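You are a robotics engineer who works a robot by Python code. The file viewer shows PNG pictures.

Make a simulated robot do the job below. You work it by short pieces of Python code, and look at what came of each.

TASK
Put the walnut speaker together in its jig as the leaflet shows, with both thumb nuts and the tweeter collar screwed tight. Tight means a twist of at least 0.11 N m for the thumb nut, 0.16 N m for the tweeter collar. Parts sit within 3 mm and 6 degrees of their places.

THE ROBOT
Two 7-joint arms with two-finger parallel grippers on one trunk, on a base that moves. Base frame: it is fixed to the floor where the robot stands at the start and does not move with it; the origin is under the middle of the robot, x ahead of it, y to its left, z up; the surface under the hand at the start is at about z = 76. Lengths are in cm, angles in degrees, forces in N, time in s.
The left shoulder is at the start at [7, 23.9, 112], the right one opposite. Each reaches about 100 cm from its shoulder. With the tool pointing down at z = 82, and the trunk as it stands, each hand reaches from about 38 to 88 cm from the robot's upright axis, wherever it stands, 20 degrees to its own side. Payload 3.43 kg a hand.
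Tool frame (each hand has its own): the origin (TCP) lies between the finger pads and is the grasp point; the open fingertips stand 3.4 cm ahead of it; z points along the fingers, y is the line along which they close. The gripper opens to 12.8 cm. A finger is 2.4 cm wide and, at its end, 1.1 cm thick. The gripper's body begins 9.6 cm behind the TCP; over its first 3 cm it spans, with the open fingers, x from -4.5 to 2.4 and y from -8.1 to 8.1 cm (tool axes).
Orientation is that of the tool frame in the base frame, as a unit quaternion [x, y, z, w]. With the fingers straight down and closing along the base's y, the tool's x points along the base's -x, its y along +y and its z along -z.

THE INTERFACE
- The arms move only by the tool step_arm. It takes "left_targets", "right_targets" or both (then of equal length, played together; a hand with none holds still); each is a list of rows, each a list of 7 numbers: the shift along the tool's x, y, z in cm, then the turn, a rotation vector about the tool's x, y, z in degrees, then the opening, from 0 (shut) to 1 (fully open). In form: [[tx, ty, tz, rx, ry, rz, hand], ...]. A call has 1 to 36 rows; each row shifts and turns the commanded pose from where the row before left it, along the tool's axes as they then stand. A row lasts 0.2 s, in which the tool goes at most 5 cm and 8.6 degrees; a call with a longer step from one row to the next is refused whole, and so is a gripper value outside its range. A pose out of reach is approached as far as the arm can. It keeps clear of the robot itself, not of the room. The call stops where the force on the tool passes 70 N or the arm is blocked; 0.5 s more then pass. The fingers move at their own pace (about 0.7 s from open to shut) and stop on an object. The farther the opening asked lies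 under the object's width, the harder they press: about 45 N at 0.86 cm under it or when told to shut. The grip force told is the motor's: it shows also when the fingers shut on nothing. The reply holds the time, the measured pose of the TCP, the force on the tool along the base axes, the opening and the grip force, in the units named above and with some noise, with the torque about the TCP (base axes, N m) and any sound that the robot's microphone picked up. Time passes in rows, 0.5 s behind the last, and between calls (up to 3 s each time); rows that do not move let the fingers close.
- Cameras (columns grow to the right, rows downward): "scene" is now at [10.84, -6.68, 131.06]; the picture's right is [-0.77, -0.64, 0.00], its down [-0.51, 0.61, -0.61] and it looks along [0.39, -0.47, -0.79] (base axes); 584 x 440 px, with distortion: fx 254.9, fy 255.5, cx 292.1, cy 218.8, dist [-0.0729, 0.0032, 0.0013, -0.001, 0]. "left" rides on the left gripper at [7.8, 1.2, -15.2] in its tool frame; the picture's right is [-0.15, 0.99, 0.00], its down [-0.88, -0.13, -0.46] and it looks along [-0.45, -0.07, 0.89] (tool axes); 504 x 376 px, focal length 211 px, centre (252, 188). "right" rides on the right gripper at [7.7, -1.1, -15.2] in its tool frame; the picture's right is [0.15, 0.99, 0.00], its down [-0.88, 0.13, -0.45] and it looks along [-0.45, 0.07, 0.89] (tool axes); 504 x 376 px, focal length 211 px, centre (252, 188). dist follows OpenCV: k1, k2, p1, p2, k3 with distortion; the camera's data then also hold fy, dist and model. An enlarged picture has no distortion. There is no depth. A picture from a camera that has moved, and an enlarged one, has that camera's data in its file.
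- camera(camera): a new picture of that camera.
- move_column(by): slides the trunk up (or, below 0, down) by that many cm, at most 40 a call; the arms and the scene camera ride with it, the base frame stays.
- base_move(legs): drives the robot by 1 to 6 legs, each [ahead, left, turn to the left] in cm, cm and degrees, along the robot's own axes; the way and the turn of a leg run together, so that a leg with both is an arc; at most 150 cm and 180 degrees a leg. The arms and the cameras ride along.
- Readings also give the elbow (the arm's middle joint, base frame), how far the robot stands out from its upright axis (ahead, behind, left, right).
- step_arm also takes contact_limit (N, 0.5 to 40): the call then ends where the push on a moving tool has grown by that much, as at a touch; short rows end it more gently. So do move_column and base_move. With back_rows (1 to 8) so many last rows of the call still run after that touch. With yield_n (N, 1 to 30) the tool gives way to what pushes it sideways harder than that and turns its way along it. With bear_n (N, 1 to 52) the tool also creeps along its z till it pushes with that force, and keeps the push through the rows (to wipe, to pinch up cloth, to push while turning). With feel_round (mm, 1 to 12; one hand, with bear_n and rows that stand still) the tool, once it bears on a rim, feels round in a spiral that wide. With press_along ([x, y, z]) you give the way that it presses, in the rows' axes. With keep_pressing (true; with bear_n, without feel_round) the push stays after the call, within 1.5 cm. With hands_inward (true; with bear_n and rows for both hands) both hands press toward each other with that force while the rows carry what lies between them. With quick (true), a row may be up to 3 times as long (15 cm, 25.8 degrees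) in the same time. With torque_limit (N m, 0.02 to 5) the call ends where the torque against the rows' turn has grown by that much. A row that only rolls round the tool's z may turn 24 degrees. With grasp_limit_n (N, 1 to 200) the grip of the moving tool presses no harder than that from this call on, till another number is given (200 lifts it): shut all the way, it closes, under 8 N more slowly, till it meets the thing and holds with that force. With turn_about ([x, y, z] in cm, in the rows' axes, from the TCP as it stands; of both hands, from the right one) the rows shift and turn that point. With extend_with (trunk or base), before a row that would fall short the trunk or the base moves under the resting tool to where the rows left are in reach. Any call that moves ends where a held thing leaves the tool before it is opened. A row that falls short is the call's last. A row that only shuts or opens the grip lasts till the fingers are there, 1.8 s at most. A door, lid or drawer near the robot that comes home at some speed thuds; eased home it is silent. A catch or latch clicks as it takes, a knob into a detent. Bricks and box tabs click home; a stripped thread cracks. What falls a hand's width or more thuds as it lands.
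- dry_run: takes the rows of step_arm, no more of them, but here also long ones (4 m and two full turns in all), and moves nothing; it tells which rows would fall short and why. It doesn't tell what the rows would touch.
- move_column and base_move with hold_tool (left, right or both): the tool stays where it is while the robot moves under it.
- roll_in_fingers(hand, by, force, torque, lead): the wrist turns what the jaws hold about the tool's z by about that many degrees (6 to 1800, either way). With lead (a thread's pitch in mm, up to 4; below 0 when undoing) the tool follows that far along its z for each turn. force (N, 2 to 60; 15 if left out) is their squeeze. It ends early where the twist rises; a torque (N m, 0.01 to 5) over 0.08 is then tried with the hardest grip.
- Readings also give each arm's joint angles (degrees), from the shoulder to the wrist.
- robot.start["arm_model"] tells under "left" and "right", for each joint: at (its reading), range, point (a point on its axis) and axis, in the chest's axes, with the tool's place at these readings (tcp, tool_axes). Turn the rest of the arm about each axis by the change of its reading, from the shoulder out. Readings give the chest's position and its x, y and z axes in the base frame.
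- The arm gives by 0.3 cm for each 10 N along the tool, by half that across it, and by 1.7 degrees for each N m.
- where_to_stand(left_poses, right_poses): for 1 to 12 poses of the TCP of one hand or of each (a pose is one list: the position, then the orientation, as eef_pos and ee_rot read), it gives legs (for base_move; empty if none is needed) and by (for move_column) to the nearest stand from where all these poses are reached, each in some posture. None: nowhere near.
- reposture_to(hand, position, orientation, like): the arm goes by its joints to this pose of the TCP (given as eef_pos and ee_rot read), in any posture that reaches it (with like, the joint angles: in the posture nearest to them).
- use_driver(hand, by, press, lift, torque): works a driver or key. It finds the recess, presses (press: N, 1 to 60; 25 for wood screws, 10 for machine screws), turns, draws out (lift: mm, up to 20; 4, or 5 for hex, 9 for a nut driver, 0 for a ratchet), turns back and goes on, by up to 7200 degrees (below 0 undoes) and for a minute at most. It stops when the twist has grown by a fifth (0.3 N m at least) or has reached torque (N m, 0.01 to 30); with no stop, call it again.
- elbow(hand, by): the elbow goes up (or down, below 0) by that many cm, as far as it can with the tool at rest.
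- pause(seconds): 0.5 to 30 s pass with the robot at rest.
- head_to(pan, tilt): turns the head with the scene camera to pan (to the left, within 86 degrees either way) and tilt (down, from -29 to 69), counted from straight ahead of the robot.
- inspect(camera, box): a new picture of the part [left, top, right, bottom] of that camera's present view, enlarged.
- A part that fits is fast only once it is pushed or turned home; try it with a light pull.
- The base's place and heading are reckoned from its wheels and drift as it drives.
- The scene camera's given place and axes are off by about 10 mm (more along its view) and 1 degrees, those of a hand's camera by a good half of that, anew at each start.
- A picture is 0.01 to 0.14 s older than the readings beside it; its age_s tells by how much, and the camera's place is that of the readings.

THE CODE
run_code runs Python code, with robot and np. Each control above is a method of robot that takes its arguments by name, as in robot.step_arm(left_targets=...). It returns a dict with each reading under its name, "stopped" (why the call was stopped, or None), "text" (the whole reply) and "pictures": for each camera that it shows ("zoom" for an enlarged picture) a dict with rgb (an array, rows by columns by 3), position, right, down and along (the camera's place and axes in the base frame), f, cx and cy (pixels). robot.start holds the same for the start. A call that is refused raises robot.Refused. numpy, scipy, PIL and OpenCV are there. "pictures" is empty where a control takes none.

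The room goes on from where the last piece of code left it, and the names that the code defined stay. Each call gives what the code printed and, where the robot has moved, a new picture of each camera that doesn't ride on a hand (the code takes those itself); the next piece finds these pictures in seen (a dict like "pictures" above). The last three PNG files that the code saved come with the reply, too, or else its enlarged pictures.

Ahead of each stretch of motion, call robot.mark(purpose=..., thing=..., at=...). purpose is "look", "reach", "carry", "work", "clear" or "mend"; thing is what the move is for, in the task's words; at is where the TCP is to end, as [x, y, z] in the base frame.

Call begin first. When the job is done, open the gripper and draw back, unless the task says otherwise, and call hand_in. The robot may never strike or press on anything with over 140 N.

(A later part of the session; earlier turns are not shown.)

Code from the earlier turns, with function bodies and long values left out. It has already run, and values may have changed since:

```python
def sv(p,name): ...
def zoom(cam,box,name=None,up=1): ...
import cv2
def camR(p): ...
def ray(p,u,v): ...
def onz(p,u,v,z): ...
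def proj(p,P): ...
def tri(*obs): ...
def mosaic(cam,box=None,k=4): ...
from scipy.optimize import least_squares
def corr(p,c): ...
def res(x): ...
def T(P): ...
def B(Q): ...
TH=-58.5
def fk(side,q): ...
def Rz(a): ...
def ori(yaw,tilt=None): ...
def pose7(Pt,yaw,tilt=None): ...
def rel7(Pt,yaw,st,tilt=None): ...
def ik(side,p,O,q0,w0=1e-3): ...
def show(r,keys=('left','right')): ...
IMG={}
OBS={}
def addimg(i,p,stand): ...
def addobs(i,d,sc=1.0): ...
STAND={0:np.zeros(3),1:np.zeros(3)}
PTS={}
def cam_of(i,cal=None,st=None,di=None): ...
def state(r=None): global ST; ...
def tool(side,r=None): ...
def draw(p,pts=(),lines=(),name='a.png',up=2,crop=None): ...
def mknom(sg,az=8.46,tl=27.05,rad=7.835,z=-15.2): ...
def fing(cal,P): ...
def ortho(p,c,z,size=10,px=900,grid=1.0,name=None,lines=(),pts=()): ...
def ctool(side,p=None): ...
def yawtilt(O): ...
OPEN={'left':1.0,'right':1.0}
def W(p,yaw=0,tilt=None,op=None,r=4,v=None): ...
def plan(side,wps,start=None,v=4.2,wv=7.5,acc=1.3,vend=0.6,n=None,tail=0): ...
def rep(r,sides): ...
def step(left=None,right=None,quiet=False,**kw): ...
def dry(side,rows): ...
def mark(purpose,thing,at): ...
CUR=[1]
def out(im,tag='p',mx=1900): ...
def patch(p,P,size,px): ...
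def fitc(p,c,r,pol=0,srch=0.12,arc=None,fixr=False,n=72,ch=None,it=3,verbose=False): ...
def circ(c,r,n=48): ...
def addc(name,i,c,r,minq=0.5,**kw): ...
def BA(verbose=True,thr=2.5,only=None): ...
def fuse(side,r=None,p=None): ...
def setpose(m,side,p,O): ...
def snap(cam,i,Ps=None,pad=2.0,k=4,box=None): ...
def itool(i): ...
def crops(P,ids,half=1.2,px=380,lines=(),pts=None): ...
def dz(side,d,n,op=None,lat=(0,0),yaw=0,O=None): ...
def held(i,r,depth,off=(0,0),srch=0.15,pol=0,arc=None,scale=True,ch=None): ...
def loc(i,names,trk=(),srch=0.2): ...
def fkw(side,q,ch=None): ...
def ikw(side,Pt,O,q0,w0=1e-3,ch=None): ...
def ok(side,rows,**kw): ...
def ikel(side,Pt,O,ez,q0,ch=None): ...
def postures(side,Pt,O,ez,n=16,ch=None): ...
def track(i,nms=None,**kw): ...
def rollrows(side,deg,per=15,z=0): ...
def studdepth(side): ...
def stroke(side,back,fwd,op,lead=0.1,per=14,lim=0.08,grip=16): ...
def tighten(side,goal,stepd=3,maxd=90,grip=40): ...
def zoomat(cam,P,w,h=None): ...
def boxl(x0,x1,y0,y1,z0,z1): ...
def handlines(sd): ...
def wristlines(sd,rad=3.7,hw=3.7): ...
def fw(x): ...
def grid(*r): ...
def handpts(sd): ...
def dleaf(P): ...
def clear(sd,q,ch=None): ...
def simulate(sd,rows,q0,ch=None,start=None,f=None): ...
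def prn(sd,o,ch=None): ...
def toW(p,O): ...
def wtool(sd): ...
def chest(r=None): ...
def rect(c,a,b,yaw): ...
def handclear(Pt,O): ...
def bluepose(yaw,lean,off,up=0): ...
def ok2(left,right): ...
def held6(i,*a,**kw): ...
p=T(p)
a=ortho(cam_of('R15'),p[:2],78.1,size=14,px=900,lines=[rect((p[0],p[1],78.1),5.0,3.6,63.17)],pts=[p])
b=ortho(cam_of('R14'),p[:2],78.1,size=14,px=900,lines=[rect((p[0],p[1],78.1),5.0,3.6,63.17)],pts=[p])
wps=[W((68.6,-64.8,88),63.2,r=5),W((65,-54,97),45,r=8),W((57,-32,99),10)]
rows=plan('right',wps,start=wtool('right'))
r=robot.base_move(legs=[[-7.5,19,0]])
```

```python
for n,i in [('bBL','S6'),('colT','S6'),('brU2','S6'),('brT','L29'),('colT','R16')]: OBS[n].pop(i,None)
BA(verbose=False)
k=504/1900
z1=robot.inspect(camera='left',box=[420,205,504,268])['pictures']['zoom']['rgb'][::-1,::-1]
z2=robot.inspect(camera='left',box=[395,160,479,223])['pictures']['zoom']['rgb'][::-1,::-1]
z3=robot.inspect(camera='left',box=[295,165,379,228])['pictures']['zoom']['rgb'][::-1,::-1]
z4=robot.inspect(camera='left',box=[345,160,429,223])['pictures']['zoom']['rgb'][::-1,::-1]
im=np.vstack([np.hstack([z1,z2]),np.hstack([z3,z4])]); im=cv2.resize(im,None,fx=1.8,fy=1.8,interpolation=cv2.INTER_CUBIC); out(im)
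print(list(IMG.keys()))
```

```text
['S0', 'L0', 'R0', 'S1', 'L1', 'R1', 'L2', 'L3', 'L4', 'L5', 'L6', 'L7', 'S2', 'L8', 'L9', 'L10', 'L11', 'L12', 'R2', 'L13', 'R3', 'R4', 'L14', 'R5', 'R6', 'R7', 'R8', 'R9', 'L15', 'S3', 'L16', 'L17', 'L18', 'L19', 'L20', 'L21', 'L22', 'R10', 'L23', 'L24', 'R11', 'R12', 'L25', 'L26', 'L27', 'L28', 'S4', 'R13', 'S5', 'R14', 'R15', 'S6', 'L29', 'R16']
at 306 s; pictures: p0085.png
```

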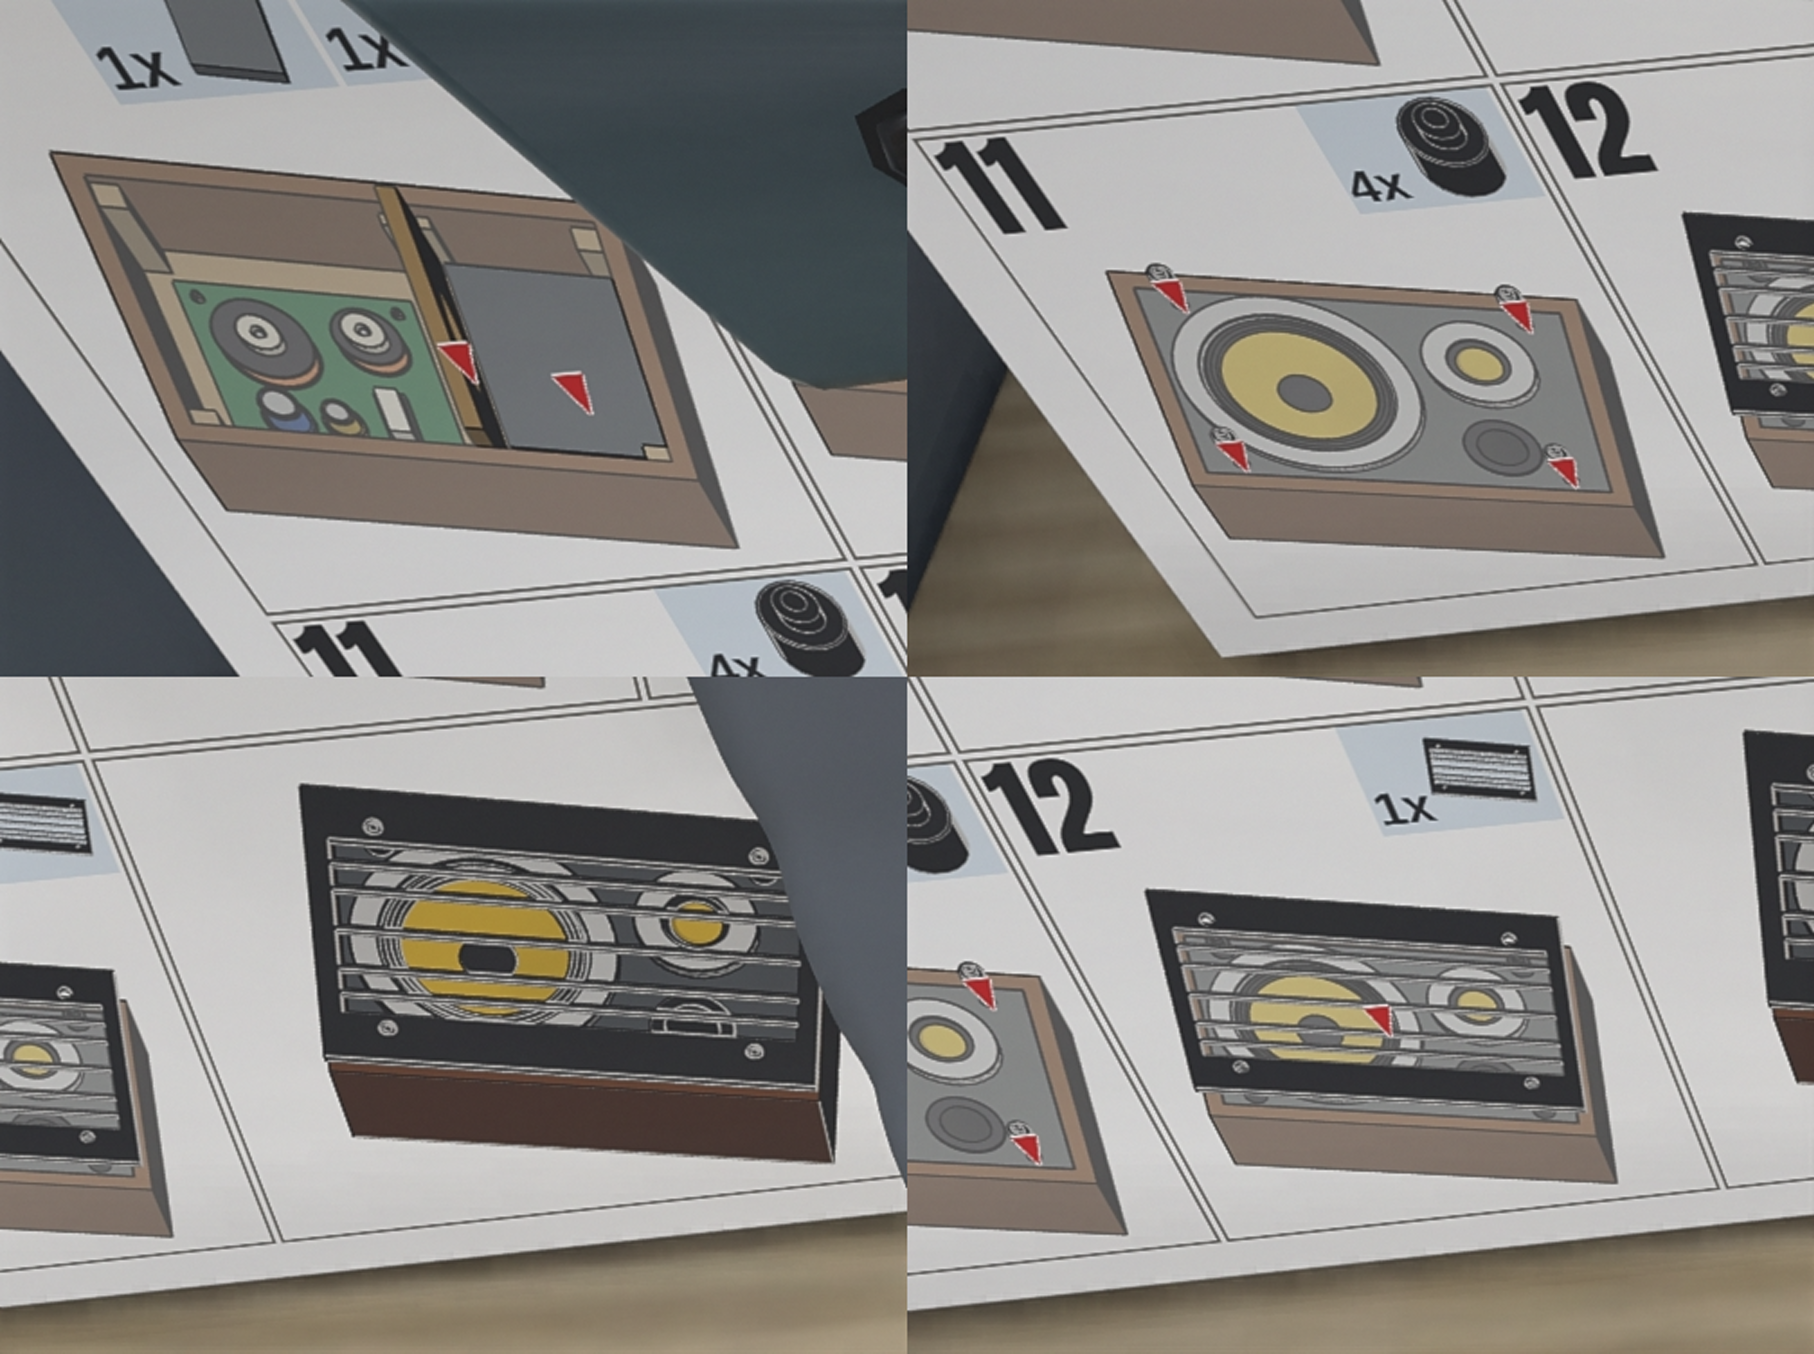

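```python
zs=[robot.inspect(camera='left',box=[420,212,494,267])['pictures']['zoom']['rgb'][::-1,::-1].astype(np.float32) for _ in range(4)]
z=np.mean(zs,0); print(z.shape)
z=np.clip(z*1.3,0,255).astype(np.uint8)
LZ=cv2.resize(z,None,fx=3.7,fy=3.7,interpolation=cv2.INTER_CUBIC); out(LZ)
for n in ['ciFL','ciFR','ciBL','ciBR','nutL','nutR','bluT','yelT','pinFR','pinBR','railBL','railBR','railFL','railFR','bdFR','jsL','jsR']: print(n,T(PTS[n]).round(2))
```

```text
(376, 504, 3)
ciFL [35.06 39.03 86.92]
ciFR [34.87 18.1  86.87]
ciBL [48.06 38.88 86.88]
ciBR [47.83 18.   86.87]
nutL [42.72 34.86 80.6 ]
nutR [43.27 30.26 80.61]
bluT [38.84 35.3  80.64]
yelT [38.81 32.91 80.03]
pinFR [37.65 28.74 78.23]
pinBR [45.21 28.69 78.21]
railBL [47.69 26.96 85.18]
railBR [47.67 25.39 85.18]
railFL [35.25 27.13 85.27]
railFR [35.24 25.58 85.27]
bdFR [36.86 27.96 77.74]
jsL [41.54 40.74 77.47]
jsR [41.33 16.32 77.28]
at 306 s; pictures: p0086.png
```

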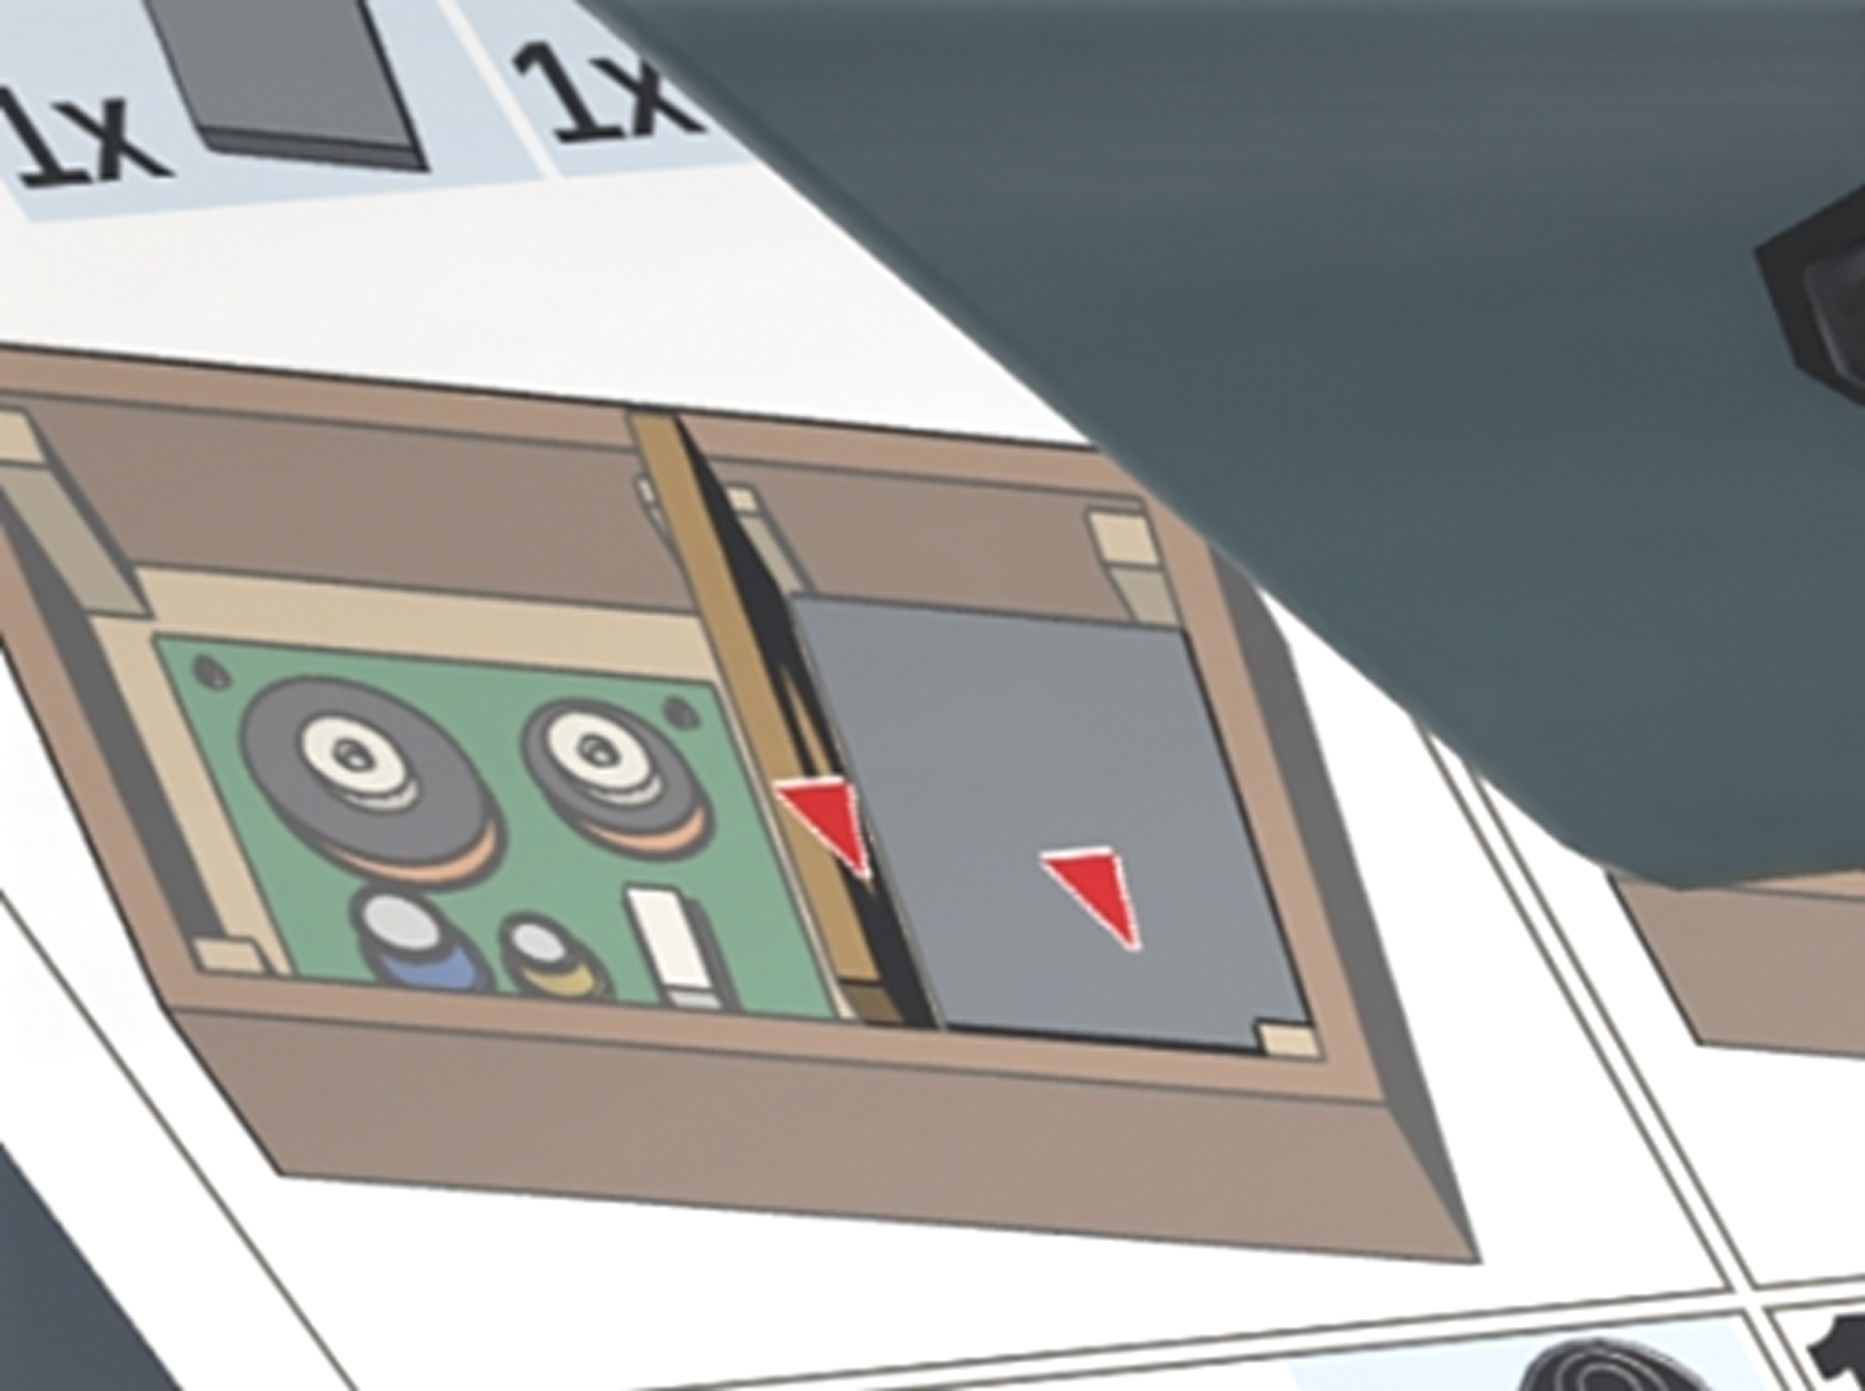

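```python
CC=np.array([41.46,28.5,0]); CY=-0.55
loc_=lambda P:Rz(-CY)@(np.array(P)-CC)
wor_=lambda P:Rz(CY)@np.array(P,float)+CC
D=[((-7.5,11.5,86.85),(170,1006)),((-7.5,-11.5,86.85),(1386,1103)),((-7.5,11.5,75.95),(283,1174)),((-7.5,-11.5,75.95),(1480,1263)),((-6.5,-10.5,86.85),(1325,1060)),((-6.5,10.5,86.85),(203,972)),((6.5,-10.5,86.85),(1141,497)),
((6.5,-9.3,85.85),(1088,511)),((5.3,-9.3,85.85),(1106,565)),((5.3,-10.5,85.85),(1163,569)),((6.5,9.3,85.85),(27,412)),((5.3,9.3,85.85),(49,464)),((5.3,9.3,76.9),(153,617)),((5.3,10.5,76.9),(93,615)),
(loc_(T(PTS['nutL'])),(352,755)),(loc_(T(PTS['nutR'])),(598,750)),(loc_(T(PTS['bluT'])),(401,920)),(loc_(T(PTS['yelT'])),(539,942))]
X=np.array([d[0] for d in D],float)-[0,0,82]; U=np.array([d[1] for d in D],float)
def pj(x,X): Pm=np.r_[x,1].reshape(3,4); h=np.c_[X,np.ones(len(X))]@Pm.T; return h[:,:2]/h[:,2:]
A=np.linalg.lstsq(np.c_[X,np.ones(len(X))],U,rcond=None)[0].T
s=least_squares(lambda x:(pj(x,X)-U).ravel(),np.r_[A.ravel(),0,0,0],x_scale='jac'); print((pj(s.x,X)-U).round(0).tolist())
def onzl(uv,z): return least_squares(lambda y:pj(s.x,np.array([[y[0],y[1],z-82]]))[0]-uv,[0,0]).x.round(2)
for z in [79.3,80.5,81.3,82,83,84]:
    print(z,[onzl(np.array(uv),z).tolist() for uv in [(792,596),(1183,630),(946,1027)]],'tip',onzl(np.array((1138,948)),z-3))
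for z in [86,87,88,89,90]:
    print(z,[onzl(np.array(uv),z).tolist() for uv in [(629,413),(677,416),(843,981)]],'tip',onzl(np.array((866,879)),z-8))
print([loc_(T(PTS[n])).round(2) for n in ['railBL','railBR','railFL','railFR','ciFL','ciFR','ciBL','ciBR']])
```

```text
[[-3.0, 1.0], [2.0, 2.0], [0.0, -2.0], [-1.0, 0.0], [-2.0, -0.0], [-0.0, -3.0], [0.0, 1.0], [-4.0, -2.0], [-4.0, -2.0], [5.0, 0.0], [-0.0, -2.0], [3.0, 3.0], [2.0, 2.0], [-6.0, -2.0], [4.0, 1.0], [1.0, 2.0], [2.0, 1.0], [1.0, -0.0]]
79.3 [[6.27, -2.81], [6.3, -9.91], [-3.72, -2.76]] tip [-0.29 -6.8 ]
80.5 [[5.84, -2.9], [5.86, -10.0], [-4.15, -2.85]] tip [-0.72 -6.89]
81.3 [[5.55, -2.96], [5.58, -10.06], [-4.44, -2.91]] tip [-1.01 -6.96]
82 [[5.3, -3.01], [5.32, -10.11], [-4.69, -2.96]] tip [-1.26 -7.01]
83 [[4.94, -3.09], [4.96, -10.19], [-5.05, -3.04]] tip [-1.62 -7.08]
84 [[4.58, -3.17], [4.6, -10.27], [-5.41, -3.12]] tip [-1.98 -7.16]
86 [[7.63, -1.56], [7.66, -2.41], [-5.2, -1.6]] tip [ 0.23 -2.16]
87 [[7.27, -1.64], [7.3, -2.49], [-5.56, -1.68]] tip [-0.13 -2.23]
88 [[6.91, -1.71], [6.94, -2.57], [-5.92, -1.75]] tip [-0.49 -2.31]
89 [[6.55, -1.79], [6.58, -2.64], [-6.28, -1.83]] tip [-0.85 -2.39]
90 [[6.19, -1.86], [6.22, -2.72], [-6.64, -1.9]] tip [-1.21 -2.46]
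[array([ 6.25, -1.48, 85.18]), array([ 6.24, -3.05, 85.18]), array([-6.19, -1.43, 85.27]), array([-6.19, -2.98, 85.27]), array([-6.51, 10.47, 86.92]), array([ -6.49, -10.46,  86.87]), array([ 6.5 , 10.44, 86.88]), array([  6.47, -10.44,  86.87])]
at 306 s; pictures: none, as the robot has not moved
```

```python
mark('carry','damping pad',(41.41,23.55,81.7))
rows=ok('right',plan('right',[W((43,15,96.5),0,r=8),W((41.41,23.55,92.6),-0.55)],start=wtool('right')))
prn('right',simulate('right',rows,r['right_joint angles'])[::3])
r=step(right=rows)
snap('right','R17')
print(track('R17',srch=0.4))
p=loc('R17',['nutR','nutL','yelT','bluT'])
out(IMG['R17'])
```

```text
[ 49.5 -11.4  99.1] [70, 70, -89, 128, 74, -80, 48] 0.0 [ 29. -38. 129.] [68.5 74.4 34.2 34.5]
[46.9 -1.1 98.1] [68, 57, -90, 136, 68, -86, 72] 0.0 [ 37. -33. 126.] [59.4 65.6 36.9 37.1]
[43.9 11.  97. ] [65, 38, -91, 138, 64, -94, 97] 0.0 [ 46. -23. 120.] [49.4 56.2 40.1 40.1]
[41.7 20.9 94. ] [61, 22, -93, 132, 60, -98, 108] 0.0 [ 49. -12. 115.] [41.2 48.4 42.3 42.3]
t 309.2 stopped: None ["right joints allow a turn about the tool's z of: [70.0, -320.0]"] chest z 135.61
  right [41.55 23.61 92.65] yaw -0.71 tilt [-0.   -0.31] eef [41.62 23.42 92.51] F [ 0.2  0.2 -1.5] M [-0.02  0.02  0.  ] op 7.1 g 16.6 q [59, 18, -95, 129, 57, -98, 109] elb [ 49. -10. 114.]
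[('ps1', 0.98, 0.08, 0.0), ('kb1', 0.93, -0.0, -0.06), ('kb2', 0.9, 0.03, -0.11), ('bs', 0.95, -0.05, 0.01), ('leafR', 0.89, 0.26, 0.15), ('ciFL', 0.96, 0.03, -0.0), ('ciBL', 0.97, -0.03, 0.01), ('ciFR', 0.91, 0.02, 0.04), ('bdFR', 0.96, -0.07, -0.03), ('dome', 0.98, 0.02, 0.06), ('colT', 0.93, 0.26, 0.02), ('nutL', 0.99, 0.04, 0.01), ('yelT', 0.97, 0.04, 0.03), ('bluT', 0.93, 0.02, 0.02)]
nutR R17 [43.274 30.288 80.613] 0.309 0.54
nutL R17 [42.737 34.897 80.604] 0.308 1.0
yelT R17 [38.813 32.953 80.028] 0.502 1.0
bluT R17 [38.839 35.334 80.645] 0.693 1.0
R17 tool [41.316 23.506 92.595] -0.53 [-0.03 -0.24  0.  ] DIM [-0.03  0.02 -0.02  0.06  0.01  0.02]
at 309 s; pictures: scene, p0087.png
```

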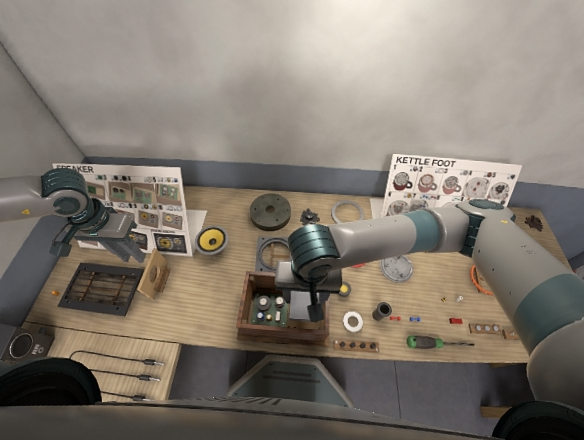

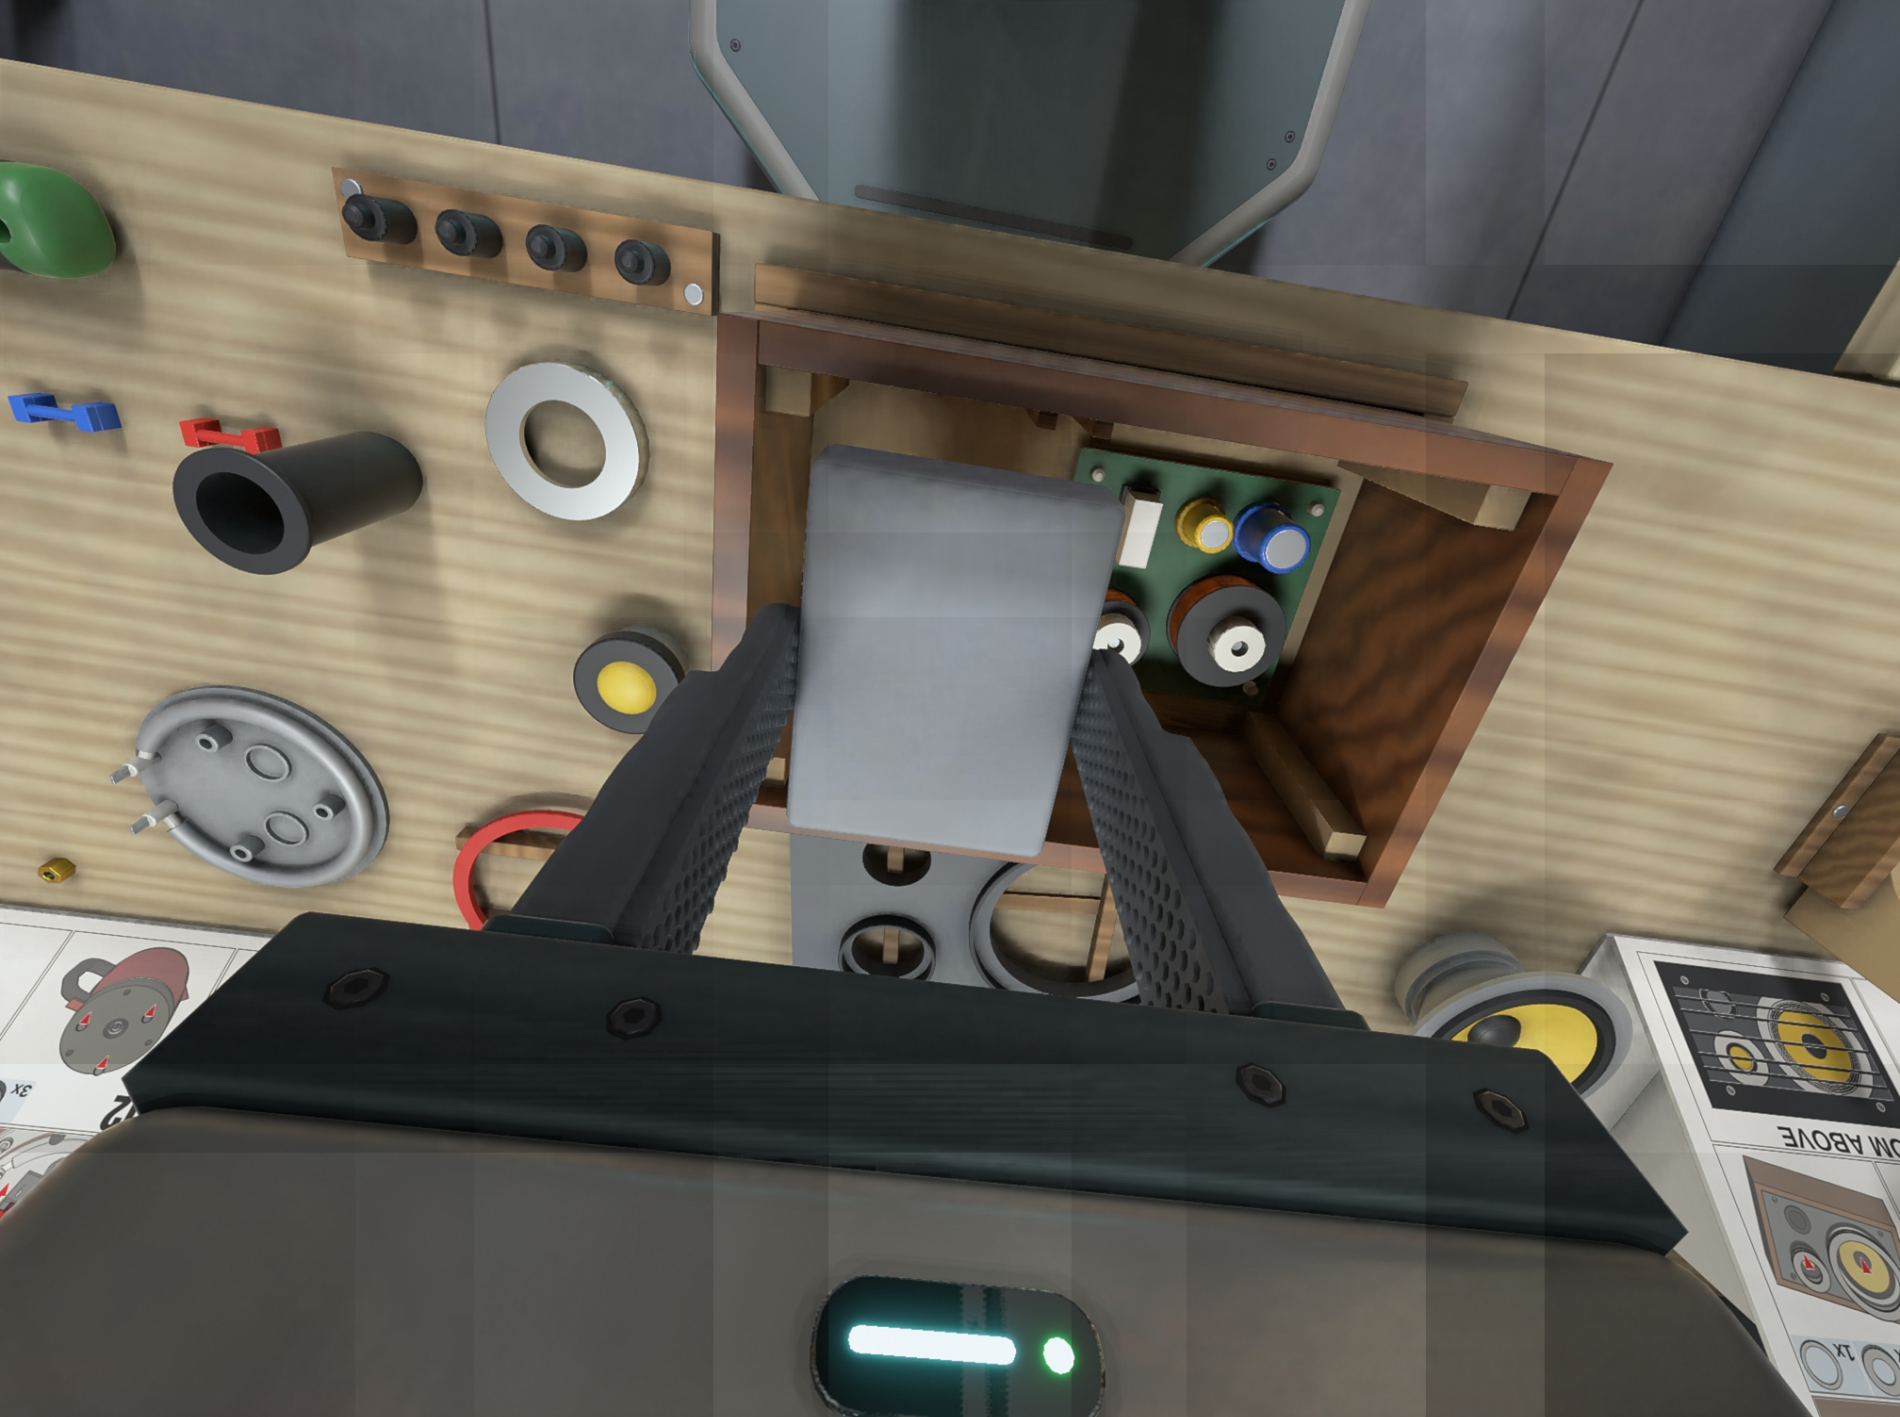

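```python
OBS['colT'].pop('R17',None); OBS['leafR'].pop('R17',None); OBS['nutR'].pop('R17',None); BA(verbose=False)
rows=ok('right',plan('right',[W((41.42,23.6,83.0),-0.55,r=0,v=2.0)],start=itool('R17'),v=2.0,vend=1.0))
r=step(right=rows,contact_limit=5)
snap('right','R18'); print(track('R18',['ps1','ps2','ciFL','ciFR','ciBL','dome','nutL','yelT','bluT','pinFR','bdFR'],srch=0.4))
p=loc('R18',['nutL','yelT','bluT']); out(IMG['R18'])
```

```text
t 313.7 stopped: None ["right joints allow a turn about the tool's z of: [110.0, -310.0]"] chest z 135.78
  right [41.7  23.86 82.9 ] yaw -0.63 tilt [-0.14 -0.21] eef [41.65 23.7  82.88] F [ 0.  -0.4  0.7] M [ 0.02 -0.01  0.01] op 7.1 g 16.2 q [52, 18, -101, 118, 47, -89, 103] elb [ 46. -10. 109.]
[('ps1', 0.96, 0.05, -0.04), ('dome', 0.97, -0.0, -0.06), ('nutL', 0.95, -0.0, -0.04), ('yelT', 0.95, -0.01, -0.02), ('bluT', 0.95, -0.01, -0.04)]
nutL R18 [42.76  34.855 80.615] 0.309 1.0
yelT R18 [38.834 32.9   80.059] 0.499 1.0
bluT R18 [38.851 35.268 80.685] 0.69 0.99
R18 tool [41.363 23.792 82.894] -0.48 [-0.14 -0.18  0.  ] DIM [ 0.   -0.02 -0.02  0.03  0.01  0.01]
at 314 s; pictures: scene, p0088.png
```

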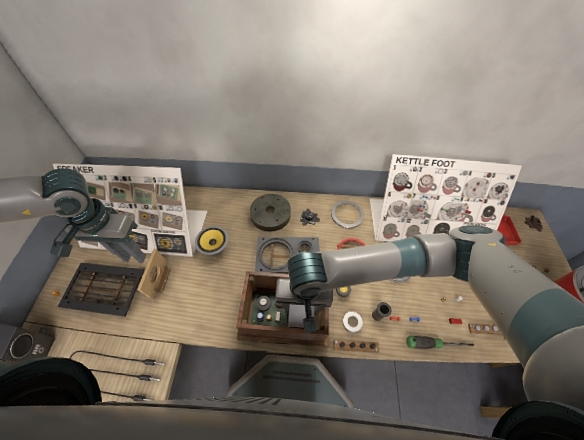

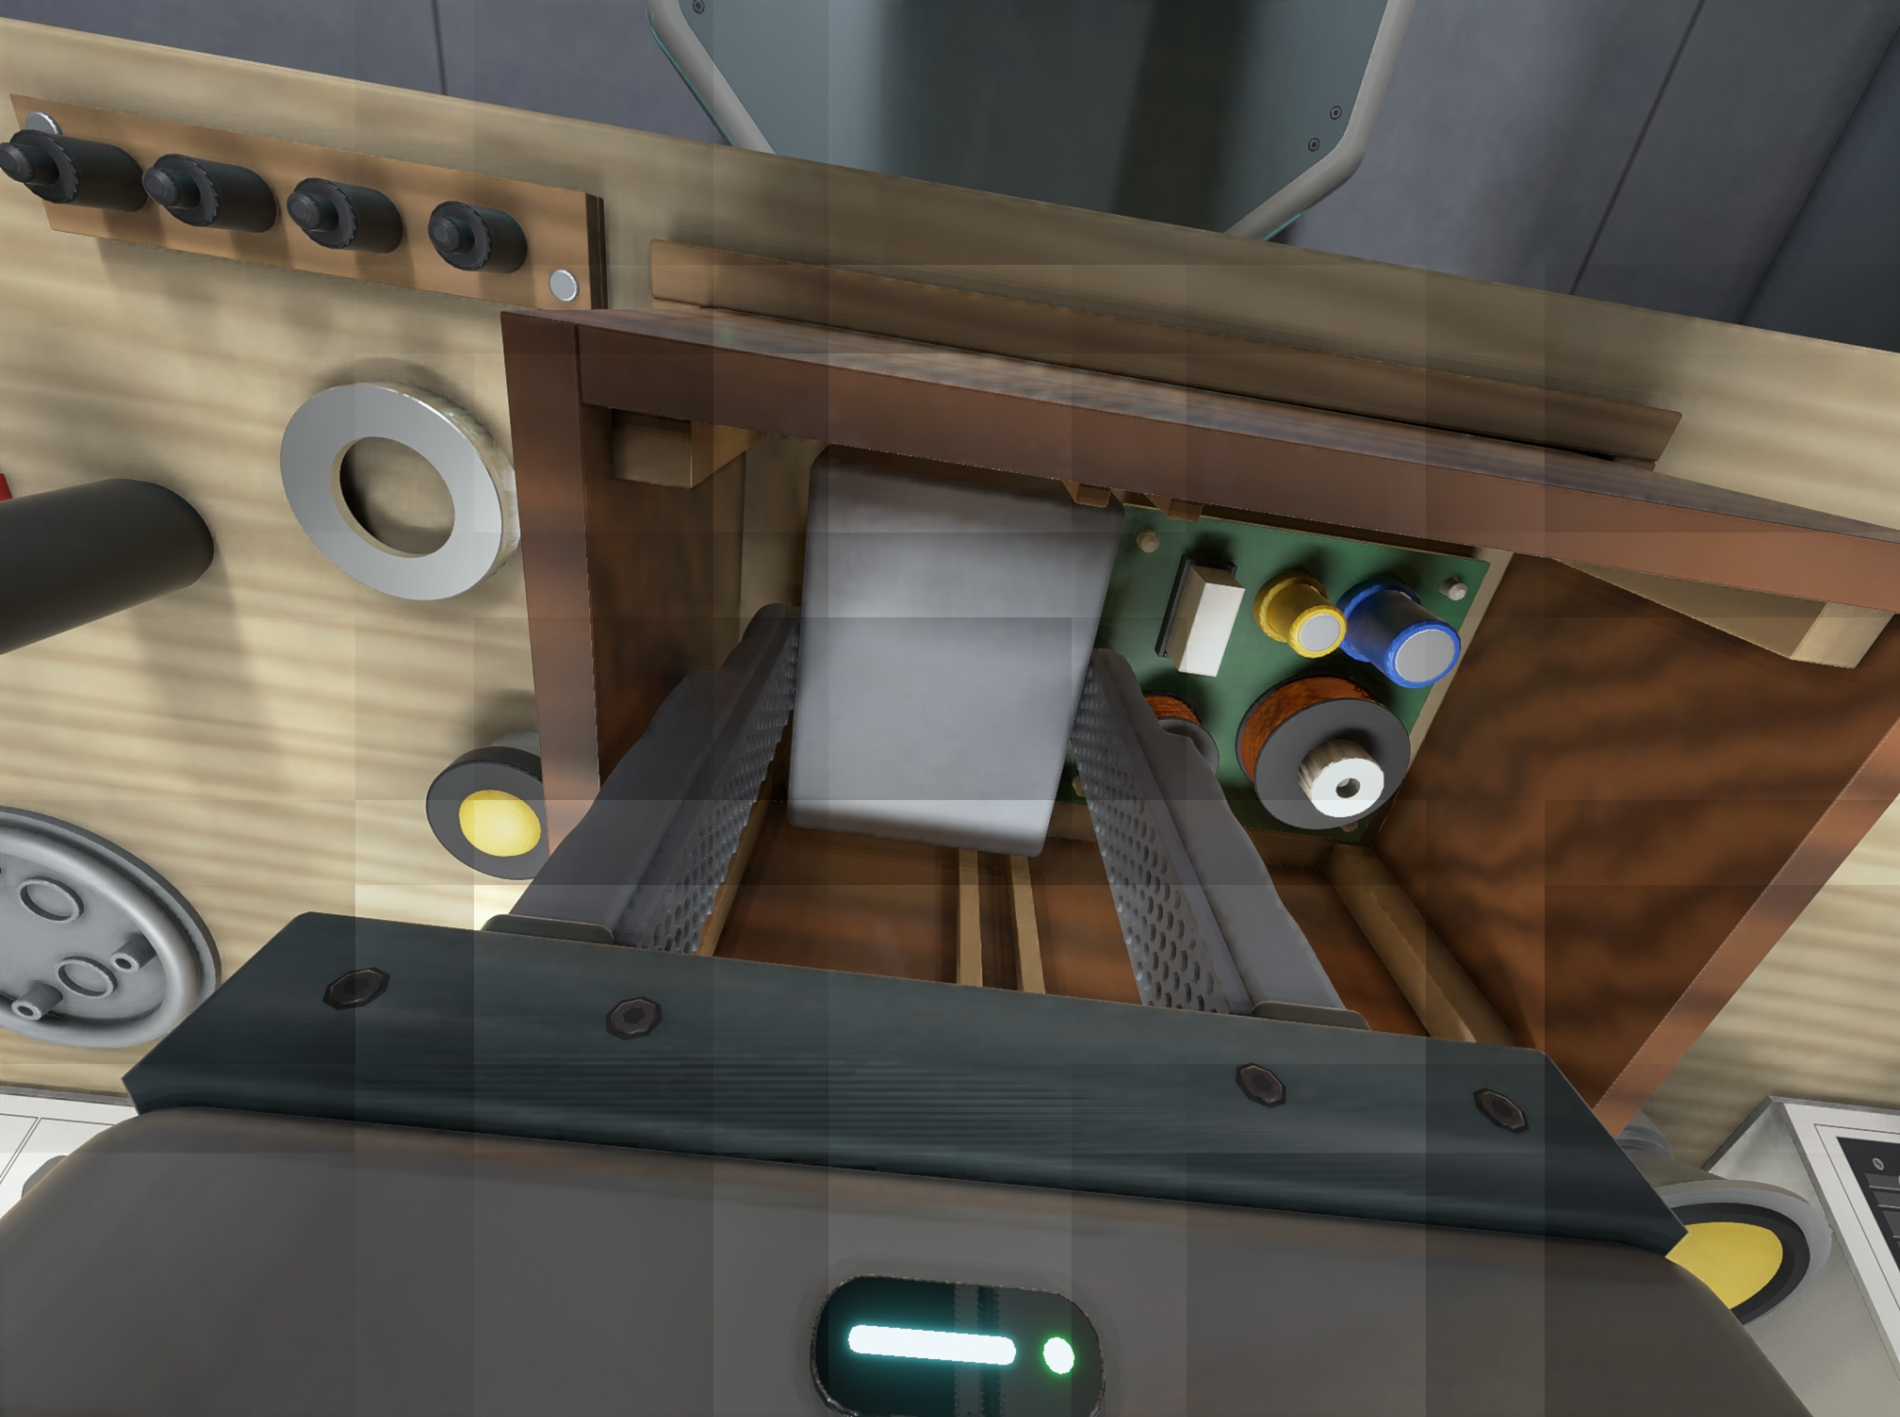

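```python
r=step(right=dz('right',0.8,2,lat=(0.05,-0.17))+dz('right',0.7,4),contact_limit=3)
snap('right','R19'); print(track('R19',['ps1','dome','nutL','yelT','bluT'],srch=0.4))
p=loc('R19',['nutL','yelT','bluT'])
```

```text
t 315.6 stopped: stopped in row 6 (right hand): the force on the tool changed by as much as was asked; the commanded pose now lies on the row's line, as far along as the tool got ["right joints allow a turn about the tool's z of: [110.0, -310.0]", "stopped in row 6 (right hand): the force on the tool changed by as much as was asked; the commanded pose now lies on the row's line, as far along as the tool got"] chest z 135.78
  right [41.75 23.51 81.76] yaw -0.79 tilt [-0.19  0.39] eef [41.72 23.48 81.66] F [-0.6  0.2 -0.1] M [-0.02 -0.01  0.01] op 7.1 g 16.8 q [51, 19, -101, 116, 47, -88, 102] elb [ 46. -10. 109.]
[('ps1', 0.95, -0.02, -0.01), ('dome', 0.85, -0.02, 0.28), ('nutL', 0.99, -0.0, -0.04), ('yelT', 0.99, -0.0, -0.02), ('bluT', 0.97, 0.0, -0.03)]
nutL R19 [42.75  34.844 80.616] 0.31 1.0
yelT R19 [38.823 32.898 80.04 ] 0.5 1.0
bluT R19 [38.852 35.383 80.626] 0.756 0.58
R19 tool [41.452 23.529 81.713] -0.52 [-0.26  0.35  0.  ] DIM [ 0.03 -0.01  0.   -0.04 -0.04 -0.05]
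at 316 s; pictures: scene, 1327_zoom.png, 1328_zoom.png, 1329_zoom.png
```

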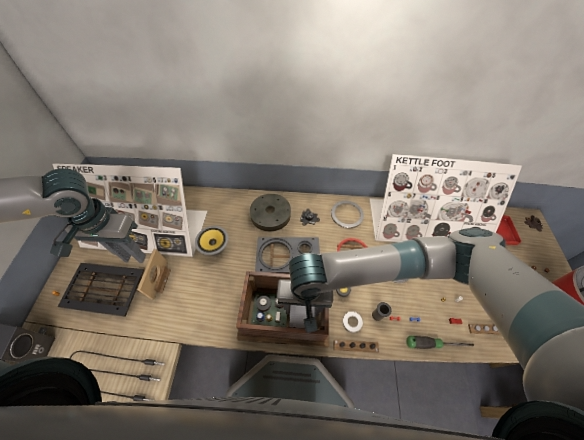

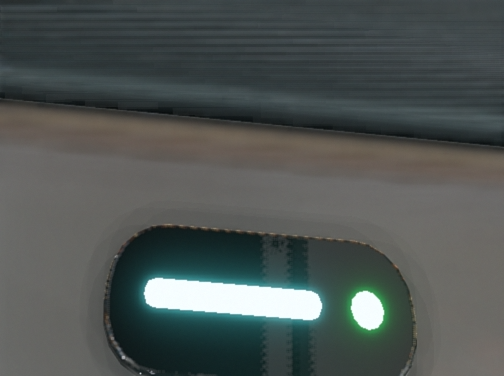

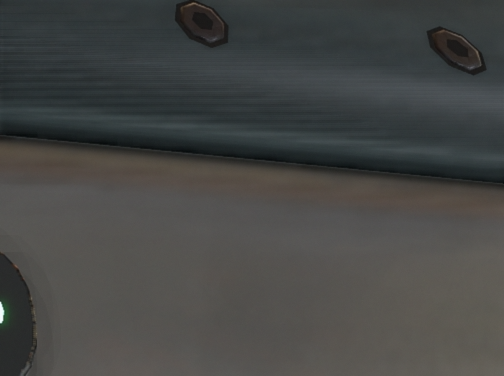

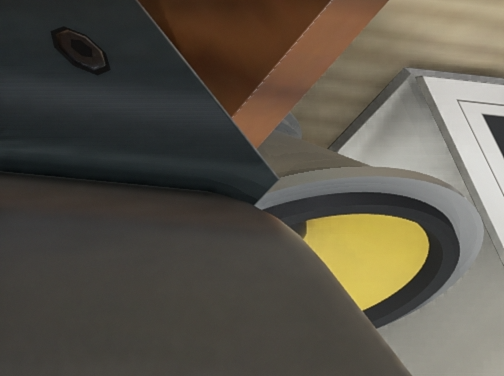

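```python
OBS['dome'].pop('R19',None); OBS['bluT'].pop('R19',None); BA(verbose=False); print(T(itool('R19')[0]))
def tipW(L,th,op,yaw=-0.55,**kw):
    O=Rz(-TH)@ori(yaw,(-th,0,0)); return W(np.array(L)-op/2*O[:,1]-3.4*O[:,2],yaw,tilt=(-th,0,0),op=op,**kw)
wps=[tipW((41.43,27.28,78.42),6,7.45,r=0),tipW((41.42,27.1,78.5),12,7.45,r=0),tipW((41.41,25.5,78.5),12,6.1,r=0,v=0.5)]
print([T(w['p']).round(2) for w in wps])
OPEN['right']=7.45/12.8
rows=ok('right',[[0,0,0,0,0,0,7.45/12.8]]+plan('right',wps,start=itool('R19'),v=2.0,wv=4,vend=0.3))
print(np.round(rows,2))
mark('work','damping pad',T(wps[-1]['p']))
r=step(right=rows,contact_limit=6)
snap('right','R20'); print(track('R20',['ps1','nutL','yelT','bluT','pinFR','bdFR','nutR'],srch=0.4))
p=loc('R20',['nutL','yelT','bluT']); out(IMG['R20'])
out(ortho(cam_of('R20'),(41.4,23),79.15,size=14,px=900,lines=[rect((41.40,21.88,79.15),5.0,3.55,-0.55)]))
```

```text
[41.44619442 23.53521124 81.70063893]
[array([41.39, 23.93, 82.19]), array([41.38, 24.16, 82.6 ]), array([41.38, 23.22, 82.46])]
[[ 0.    0.    0.    0.    0.    0.    0.58]
 [ 0.03  0.19 -0.23  2.74 -0.21  0.02  0.58]
 [ 0.03  0.22 -0.32  3.85 -0.24  0.03  0.58]
 [ 0.01  0.1  -0.25  3.42 -0.03  0.    0.58]
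 [ 0.    0.04 -0.13  1.77 -0.02  0.    0.58]
 [-0.   -0.45  0.17  0.    0.    0.    0.53]
 [-0.   -0.43  0.16  0.    0.    0.    0.48]]
t 316.4 stopped: stopped in row 2 (right hand): the force on the tool changed by as much as was asked; the commanded pose now lies on the row's line, as far along as the tool got ["right joints allow a turn about the tool's z of: [110.0, -310.0]", "stopped in row 2 (right hand): the force on the tool changed by as much as was asked; the commanded pose now lies on the row's line, as far along as the tool got"] chest z 135.78
  right [41.76 23.5  81.81] yaw -0.73 tilt [-0.35  0.32] eef [41.7  23.54 81.68] F [ 0.5  0.3 -0.3] M [-0.01  0.01 -0.02] op 7.41 g 0.1 q [51, 19, -101, 116, 47, -88, 102] elb [ 46. -10. 109.]
[('ps1', 0.99, -0.03, -0.06), ('nutL', 0.99, -0.09, 0.01), ('yelT', 0.99, -0.11, -0.0), ('bluT', 0.97, -0.11, 0.01)]
nutL R20 [42.663 34.792 80.618] 0.308 1.0
yelT R20 [38.746 32.821 80.041] 0.499 1.0
bluT R20 [38.756 35.299 80.628] 0.753 0.6
R20 tool [41.457 23.574 81.768] -0.66 [-0.31  0.34  0.  ] DIM [ 0.04  0.03 -0.01  0.01 -0.03  0.13]
at 316 s; pictures: scene, p0089.png, p0090.png
```

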